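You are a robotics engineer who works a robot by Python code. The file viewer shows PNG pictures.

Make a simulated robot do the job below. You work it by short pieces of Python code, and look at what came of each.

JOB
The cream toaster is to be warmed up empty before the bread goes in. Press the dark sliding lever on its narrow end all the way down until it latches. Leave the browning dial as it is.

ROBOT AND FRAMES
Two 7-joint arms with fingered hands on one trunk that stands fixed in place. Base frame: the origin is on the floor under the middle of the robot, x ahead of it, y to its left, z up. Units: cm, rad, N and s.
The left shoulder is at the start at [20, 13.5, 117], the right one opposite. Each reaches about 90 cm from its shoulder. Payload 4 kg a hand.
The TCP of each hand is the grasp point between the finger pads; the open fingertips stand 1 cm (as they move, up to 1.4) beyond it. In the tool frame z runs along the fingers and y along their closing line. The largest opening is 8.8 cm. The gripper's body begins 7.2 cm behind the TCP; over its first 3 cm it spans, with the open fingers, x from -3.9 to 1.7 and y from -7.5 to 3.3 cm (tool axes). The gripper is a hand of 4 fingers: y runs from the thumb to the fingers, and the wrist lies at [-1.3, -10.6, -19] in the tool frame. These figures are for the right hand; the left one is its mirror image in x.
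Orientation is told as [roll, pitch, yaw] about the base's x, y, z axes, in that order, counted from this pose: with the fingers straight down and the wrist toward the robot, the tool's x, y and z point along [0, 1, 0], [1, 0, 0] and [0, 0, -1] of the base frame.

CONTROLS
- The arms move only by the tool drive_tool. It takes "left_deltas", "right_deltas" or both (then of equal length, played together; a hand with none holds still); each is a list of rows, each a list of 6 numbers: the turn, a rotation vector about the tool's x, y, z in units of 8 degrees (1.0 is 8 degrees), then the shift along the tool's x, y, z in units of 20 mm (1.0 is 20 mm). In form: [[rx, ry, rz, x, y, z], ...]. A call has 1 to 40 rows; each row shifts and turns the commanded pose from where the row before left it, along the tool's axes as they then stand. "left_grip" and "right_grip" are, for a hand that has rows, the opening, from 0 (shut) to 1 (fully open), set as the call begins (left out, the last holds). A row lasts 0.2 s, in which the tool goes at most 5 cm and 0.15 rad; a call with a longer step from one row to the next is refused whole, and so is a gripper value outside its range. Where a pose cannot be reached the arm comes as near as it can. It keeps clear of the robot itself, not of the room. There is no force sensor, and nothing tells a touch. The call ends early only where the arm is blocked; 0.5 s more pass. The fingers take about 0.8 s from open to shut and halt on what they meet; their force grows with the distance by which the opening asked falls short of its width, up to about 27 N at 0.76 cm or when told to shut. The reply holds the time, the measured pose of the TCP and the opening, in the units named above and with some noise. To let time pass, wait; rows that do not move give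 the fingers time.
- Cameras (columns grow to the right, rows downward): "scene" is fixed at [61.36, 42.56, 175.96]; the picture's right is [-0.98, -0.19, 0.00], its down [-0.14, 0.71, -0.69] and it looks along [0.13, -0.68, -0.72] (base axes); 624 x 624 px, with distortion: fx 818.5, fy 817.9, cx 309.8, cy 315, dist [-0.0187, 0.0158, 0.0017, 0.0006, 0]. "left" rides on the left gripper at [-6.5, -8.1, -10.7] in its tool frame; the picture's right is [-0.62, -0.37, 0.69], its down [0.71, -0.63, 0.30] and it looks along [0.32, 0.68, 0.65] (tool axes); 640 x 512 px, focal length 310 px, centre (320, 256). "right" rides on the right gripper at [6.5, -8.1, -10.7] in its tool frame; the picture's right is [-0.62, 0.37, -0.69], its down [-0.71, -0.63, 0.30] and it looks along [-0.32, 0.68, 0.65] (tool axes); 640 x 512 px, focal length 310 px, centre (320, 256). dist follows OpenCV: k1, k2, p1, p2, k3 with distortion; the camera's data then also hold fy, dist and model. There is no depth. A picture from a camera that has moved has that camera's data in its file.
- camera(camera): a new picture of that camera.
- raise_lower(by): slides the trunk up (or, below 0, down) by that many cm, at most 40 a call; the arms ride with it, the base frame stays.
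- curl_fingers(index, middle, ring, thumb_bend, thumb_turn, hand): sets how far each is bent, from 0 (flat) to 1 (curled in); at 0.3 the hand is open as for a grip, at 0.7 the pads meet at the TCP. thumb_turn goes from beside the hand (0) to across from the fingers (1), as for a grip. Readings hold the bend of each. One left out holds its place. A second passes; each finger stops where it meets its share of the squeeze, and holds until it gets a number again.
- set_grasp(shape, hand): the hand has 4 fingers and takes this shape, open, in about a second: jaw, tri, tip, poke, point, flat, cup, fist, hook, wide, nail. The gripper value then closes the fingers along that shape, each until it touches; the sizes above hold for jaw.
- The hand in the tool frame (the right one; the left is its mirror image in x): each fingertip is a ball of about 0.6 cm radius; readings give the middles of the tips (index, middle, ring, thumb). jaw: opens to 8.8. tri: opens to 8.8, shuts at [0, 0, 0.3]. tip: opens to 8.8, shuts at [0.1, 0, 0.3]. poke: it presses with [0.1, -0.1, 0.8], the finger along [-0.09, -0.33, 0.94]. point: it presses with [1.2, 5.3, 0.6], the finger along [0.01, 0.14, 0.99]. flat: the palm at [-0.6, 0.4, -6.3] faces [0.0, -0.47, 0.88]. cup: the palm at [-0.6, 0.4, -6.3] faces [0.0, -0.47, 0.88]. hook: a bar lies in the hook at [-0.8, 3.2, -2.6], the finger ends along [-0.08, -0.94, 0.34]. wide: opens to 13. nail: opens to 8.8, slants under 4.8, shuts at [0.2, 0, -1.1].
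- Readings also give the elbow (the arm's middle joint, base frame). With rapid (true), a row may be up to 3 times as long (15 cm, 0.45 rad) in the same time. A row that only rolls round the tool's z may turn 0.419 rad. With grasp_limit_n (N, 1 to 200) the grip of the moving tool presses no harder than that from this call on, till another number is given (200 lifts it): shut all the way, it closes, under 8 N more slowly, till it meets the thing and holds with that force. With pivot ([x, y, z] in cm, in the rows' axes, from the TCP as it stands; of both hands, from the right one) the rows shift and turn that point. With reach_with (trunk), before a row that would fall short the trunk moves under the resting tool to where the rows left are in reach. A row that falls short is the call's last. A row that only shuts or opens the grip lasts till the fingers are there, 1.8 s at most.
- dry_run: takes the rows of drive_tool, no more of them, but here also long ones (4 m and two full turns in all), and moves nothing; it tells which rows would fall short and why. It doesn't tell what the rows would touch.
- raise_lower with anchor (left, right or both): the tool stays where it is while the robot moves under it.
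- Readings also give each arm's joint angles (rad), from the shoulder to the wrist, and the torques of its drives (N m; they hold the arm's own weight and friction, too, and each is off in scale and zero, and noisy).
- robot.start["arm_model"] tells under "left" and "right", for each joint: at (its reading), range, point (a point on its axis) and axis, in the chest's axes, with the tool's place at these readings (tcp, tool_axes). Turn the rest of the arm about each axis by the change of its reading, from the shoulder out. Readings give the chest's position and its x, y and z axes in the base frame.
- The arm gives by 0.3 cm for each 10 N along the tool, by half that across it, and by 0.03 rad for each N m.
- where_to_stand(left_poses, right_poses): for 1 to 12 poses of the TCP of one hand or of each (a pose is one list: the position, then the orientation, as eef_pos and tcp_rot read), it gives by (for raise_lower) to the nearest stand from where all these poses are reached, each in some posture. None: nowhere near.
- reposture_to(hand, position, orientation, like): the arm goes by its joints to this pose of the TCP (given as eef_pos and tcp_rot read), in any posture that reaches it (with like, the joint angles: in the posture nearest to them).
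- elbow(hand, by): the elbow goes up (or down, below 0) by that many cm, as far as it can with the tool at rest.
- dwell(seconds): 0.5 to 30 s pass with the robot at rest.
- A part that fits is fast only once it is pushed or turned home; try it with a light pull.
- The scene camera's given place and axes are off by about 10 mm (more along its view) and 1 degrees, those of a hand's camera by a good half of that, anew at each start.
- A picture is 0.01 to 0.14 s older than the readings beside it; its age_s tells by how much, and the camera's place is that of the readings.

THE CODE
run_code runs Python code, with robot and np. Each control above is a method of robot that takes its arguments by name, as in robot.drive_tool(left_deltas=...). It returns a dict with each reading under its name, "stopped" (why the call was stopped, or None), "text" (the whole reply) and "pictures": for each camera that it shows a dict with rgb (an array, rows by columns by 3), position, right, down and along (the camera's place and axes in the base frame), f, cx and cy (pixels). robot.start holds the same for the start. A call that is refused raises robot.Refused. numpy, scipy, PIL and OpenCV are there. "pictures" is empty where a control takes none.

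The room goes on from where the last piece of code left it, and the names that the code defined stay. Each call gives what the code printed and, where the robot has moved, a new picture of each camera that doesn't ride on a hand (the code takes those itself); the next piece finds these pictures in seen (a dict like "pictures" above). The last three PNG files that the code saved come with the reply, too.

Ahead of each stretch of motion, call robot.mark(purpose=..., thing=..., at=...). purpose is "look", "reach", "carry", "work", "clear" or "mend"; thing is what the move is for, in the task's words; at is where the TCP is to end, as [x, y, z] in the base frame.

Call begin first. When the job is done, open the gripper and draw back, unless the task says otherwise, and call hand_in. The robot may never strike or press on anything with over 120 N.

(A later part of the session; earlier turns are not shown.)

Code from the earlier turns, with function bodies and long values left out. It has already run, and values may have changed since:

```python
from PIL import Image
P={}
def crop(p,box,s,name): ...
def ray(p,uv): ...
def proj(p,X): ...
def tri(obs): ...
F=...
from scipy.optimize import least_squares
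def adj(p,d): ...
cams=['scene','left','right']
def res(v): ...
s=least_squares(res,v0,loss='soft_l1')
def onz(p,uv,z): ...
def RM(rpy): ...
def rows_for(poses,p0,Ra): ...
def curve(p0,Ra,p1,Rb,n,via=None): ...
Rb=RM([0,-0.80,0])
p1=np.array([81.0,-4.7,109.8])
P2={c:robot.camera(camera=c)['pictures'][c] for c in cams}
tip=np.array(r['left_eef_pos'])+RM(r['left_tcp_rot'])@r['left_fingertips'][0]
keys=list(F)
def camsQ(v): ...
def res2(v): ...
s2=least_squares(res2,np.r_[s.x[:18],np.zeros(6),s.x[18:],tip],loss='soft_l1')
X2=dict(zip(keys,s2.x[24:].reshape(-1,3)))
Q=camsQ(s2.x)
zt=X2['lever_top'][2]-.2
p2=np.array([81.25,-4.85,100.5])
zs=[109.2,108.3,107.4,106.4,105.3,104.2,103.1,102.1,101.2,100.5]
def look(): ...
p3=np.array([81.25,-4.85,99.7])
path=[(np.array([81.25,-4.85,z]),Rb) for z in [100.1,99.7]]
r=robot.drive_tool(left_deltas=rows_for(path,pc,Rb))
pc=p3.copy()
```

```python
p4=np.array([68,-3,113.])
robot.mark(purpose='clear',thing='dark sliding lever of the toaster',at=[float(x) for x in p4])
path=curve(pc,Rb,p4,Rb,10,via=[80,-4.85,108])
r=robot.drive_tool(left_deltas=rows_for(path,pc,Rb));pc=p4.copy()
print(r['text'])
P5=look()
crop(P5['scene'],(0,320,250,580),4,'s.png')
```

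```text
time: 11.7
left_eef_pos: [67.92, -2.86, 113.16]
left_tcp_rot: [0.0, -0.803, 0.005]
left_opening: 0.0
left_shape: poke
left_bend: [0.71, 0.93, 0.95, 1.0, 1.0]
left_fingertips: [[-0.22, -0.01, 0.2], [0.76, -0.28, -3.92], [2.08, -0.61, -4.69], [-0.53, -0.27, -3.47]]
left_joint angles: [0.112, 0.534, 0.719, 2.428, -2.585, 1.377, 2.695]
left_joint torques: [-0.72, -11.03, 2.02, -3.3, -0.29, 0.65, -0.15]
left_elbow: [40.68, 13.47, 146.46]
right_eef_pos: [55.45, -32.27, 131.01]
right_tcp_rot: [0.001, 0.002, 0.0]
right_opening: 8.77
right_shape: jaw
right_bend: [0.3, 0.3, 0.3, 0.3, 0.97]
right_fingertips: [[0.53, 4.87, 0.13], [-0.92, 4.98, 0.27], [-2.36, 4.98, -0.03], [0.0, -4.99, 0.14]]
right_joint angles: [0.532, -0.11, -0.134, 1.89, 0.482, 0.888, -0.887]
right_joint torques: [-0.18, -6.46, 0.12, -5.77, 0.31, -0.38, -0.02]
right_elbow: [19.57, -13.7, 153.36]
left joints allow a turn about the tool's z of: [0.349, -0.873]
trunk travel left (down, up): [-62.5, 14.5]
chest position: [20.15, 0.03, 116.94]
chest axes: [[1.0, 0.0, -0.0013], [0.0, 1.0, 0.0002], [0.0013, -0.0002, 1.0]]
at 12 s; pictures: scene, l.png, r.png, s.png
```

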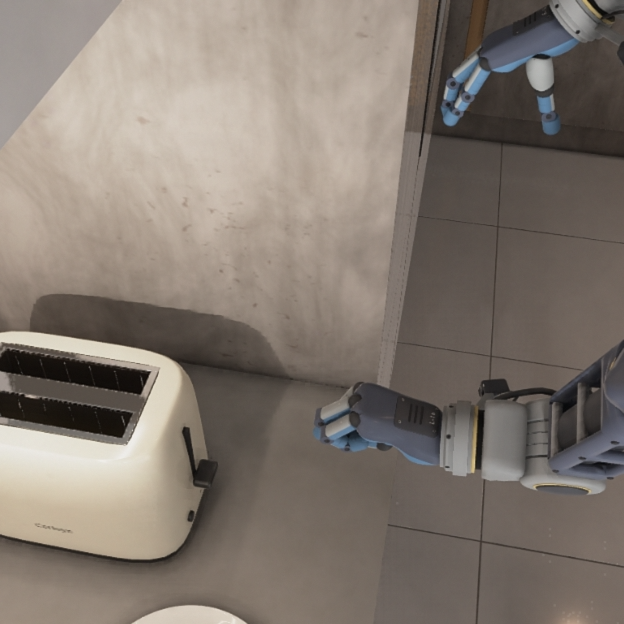

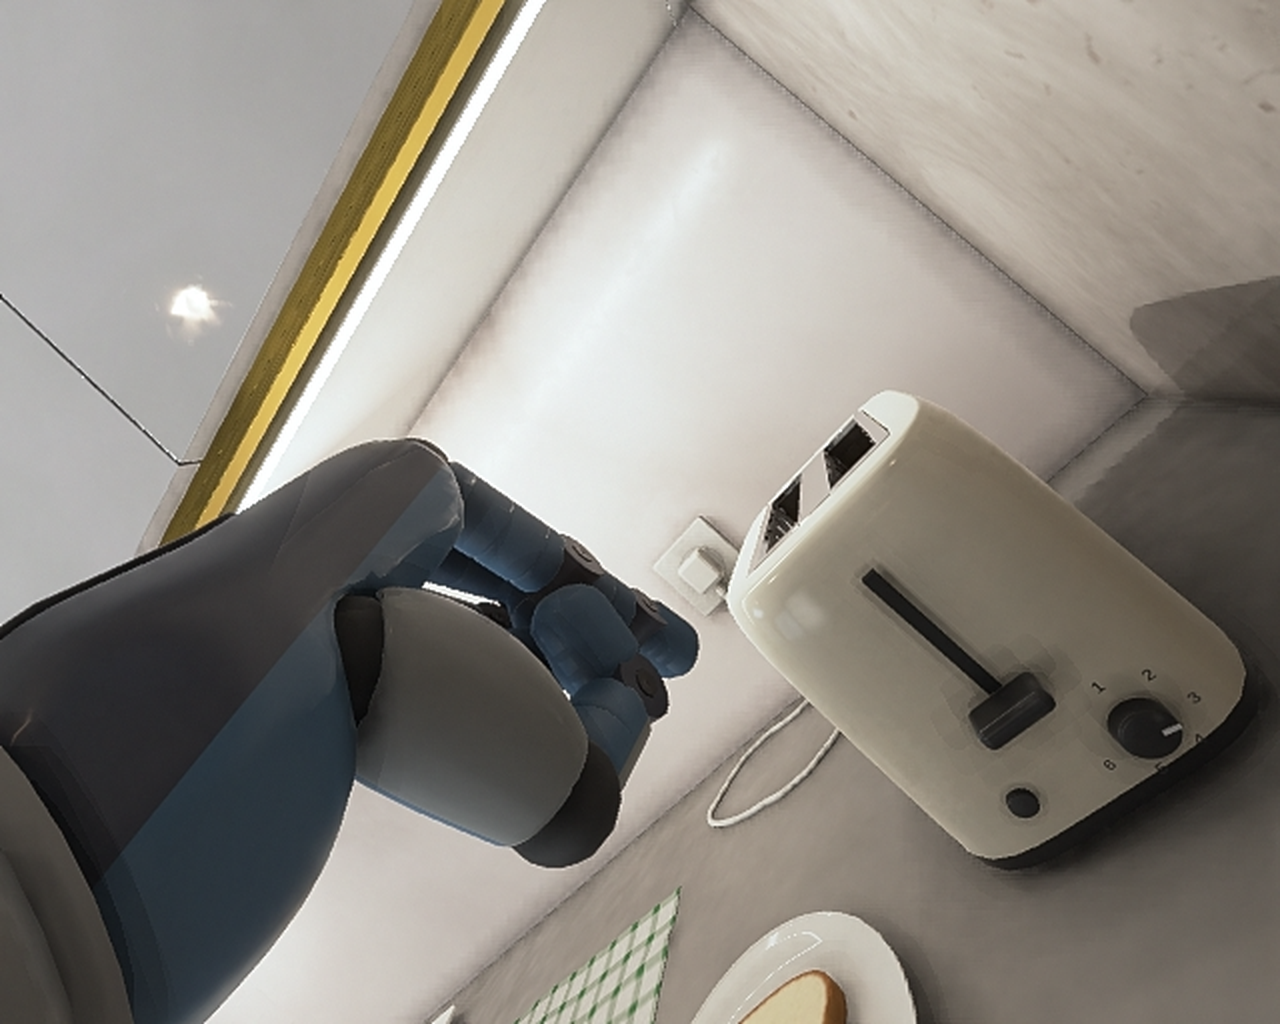

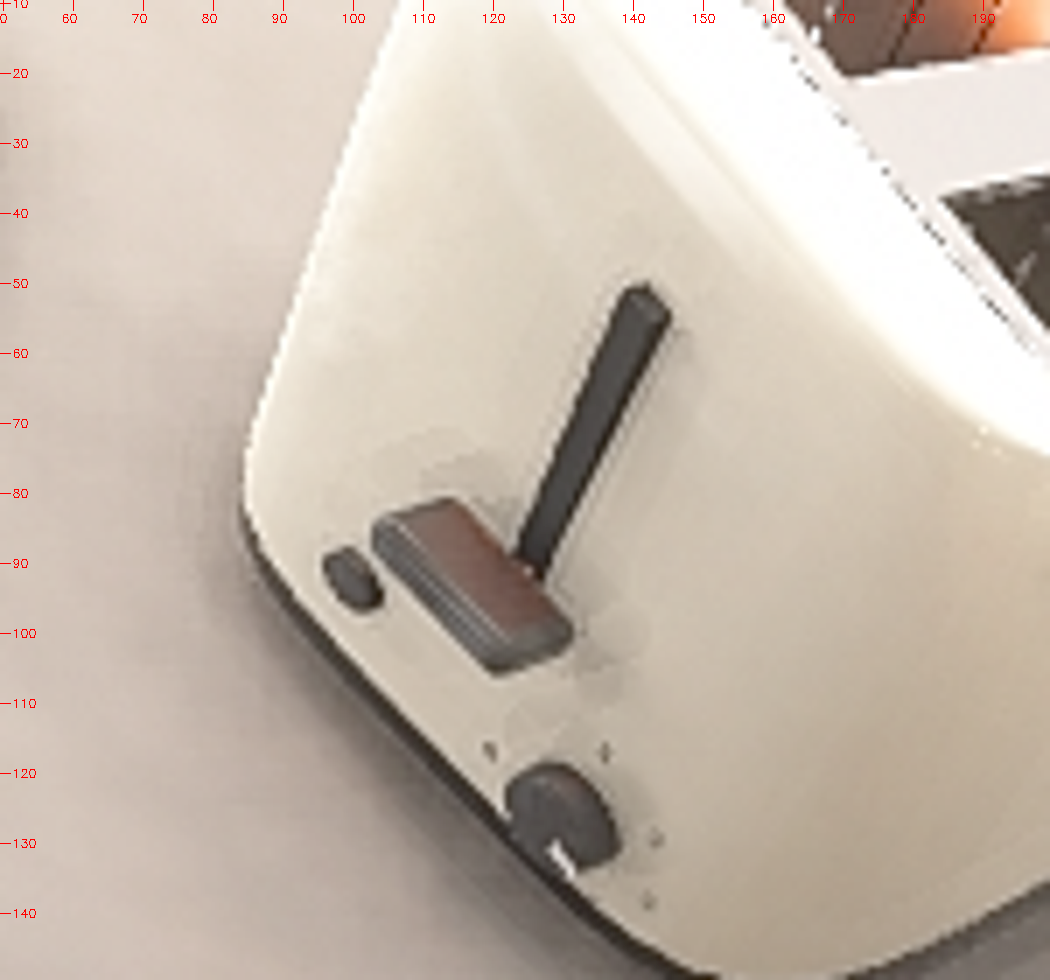

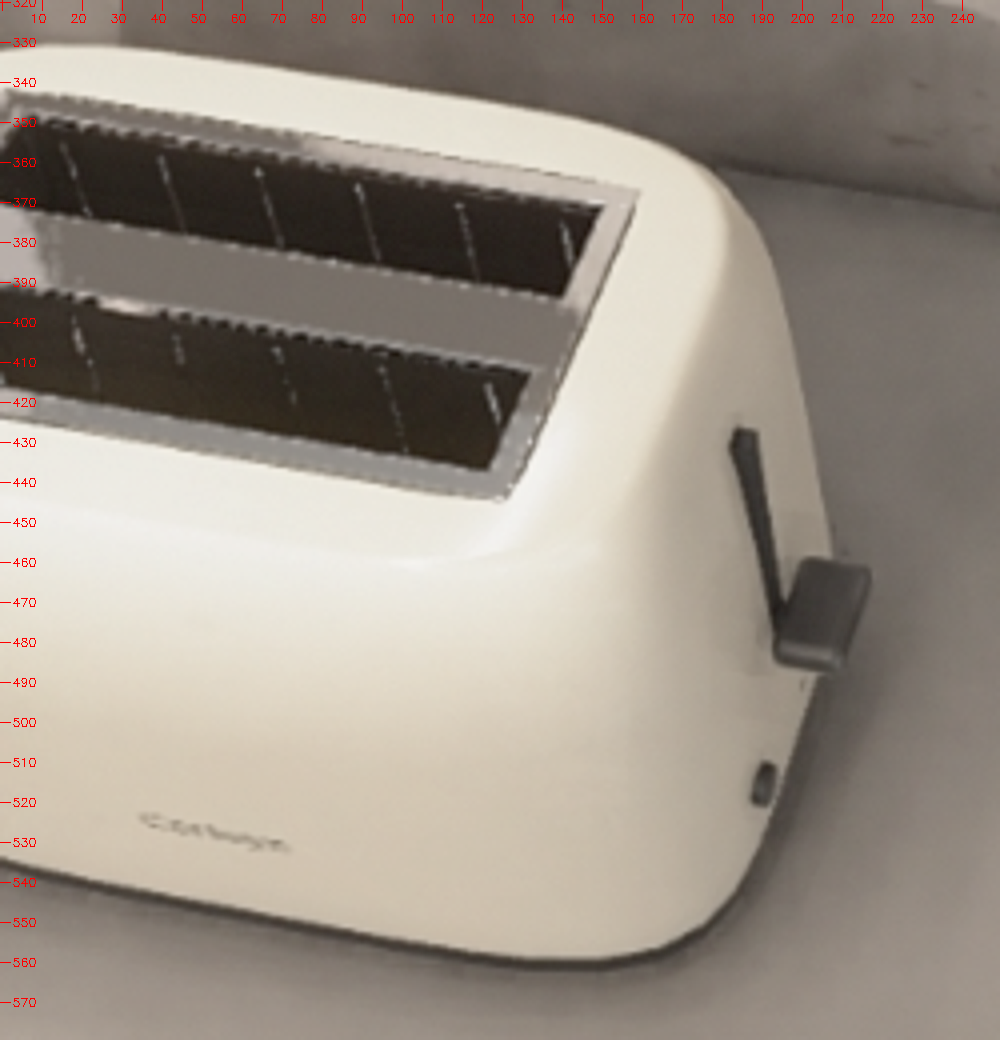

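```python
robot.mark(purpose='clear',thing='dark sliding lever of the toaster',at=[float(x) for x in p4])
r=robot.set_grasp(shape='jaw',hand='left')
print(r['time'],r['left_opening'],r['left_eef_pos'])
pr=robot.camera(camera='right')['pictures']['right']
crop(pr,(70,0,300,170),5,'r.png')
```

```text
12.6 8.14 [67.92, -2.81, 113.07]
at 13 s; pictures: scene, r.png
```

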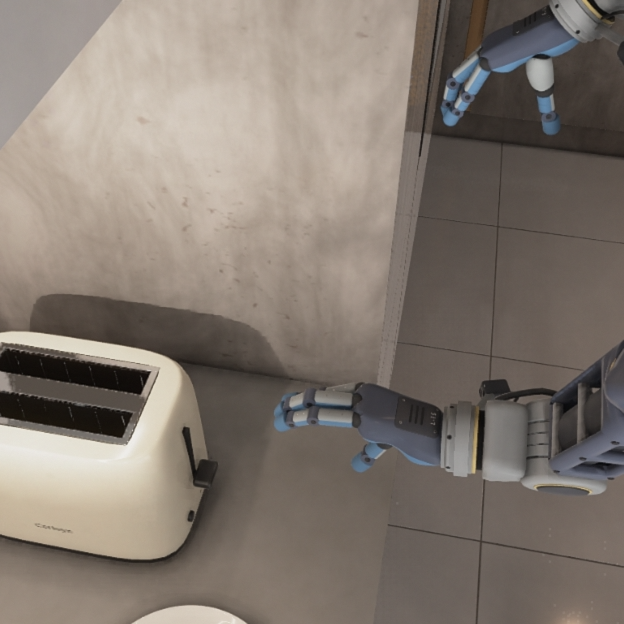

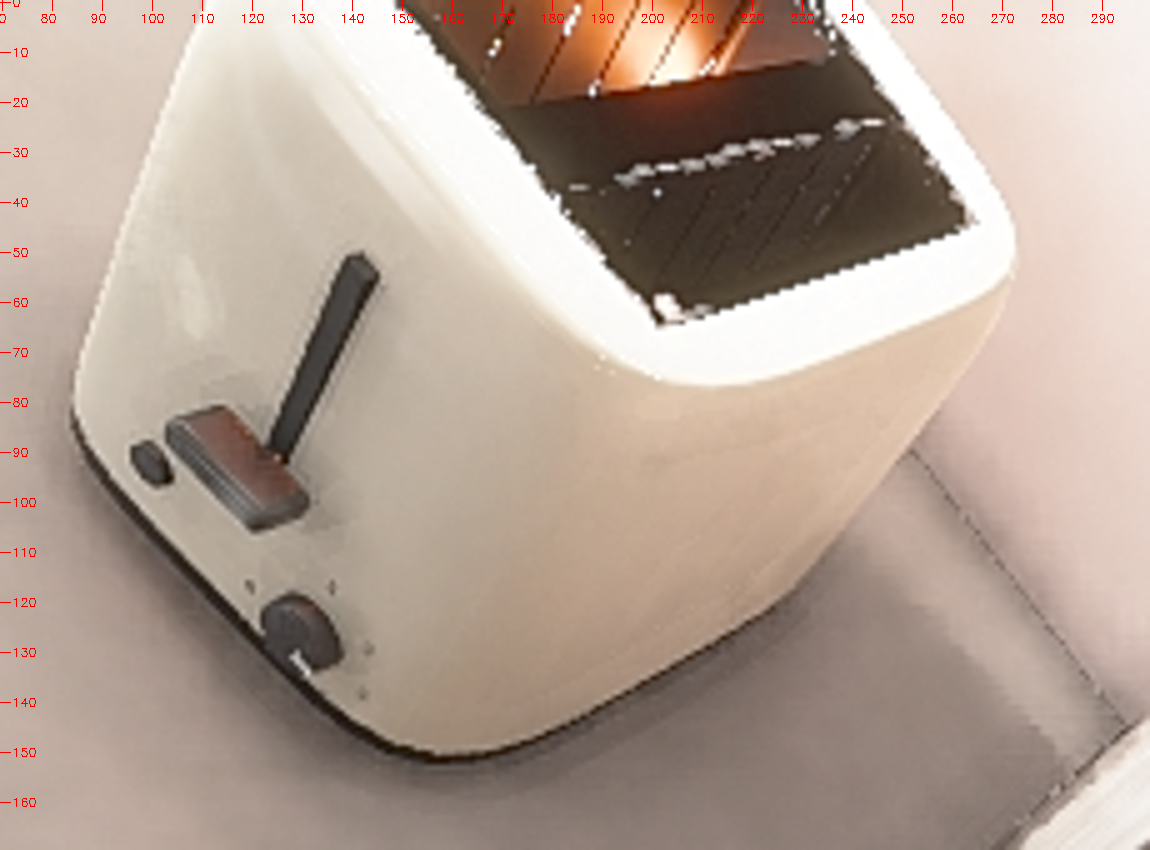

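Request:
hand_in()

```text
Handed in.
```

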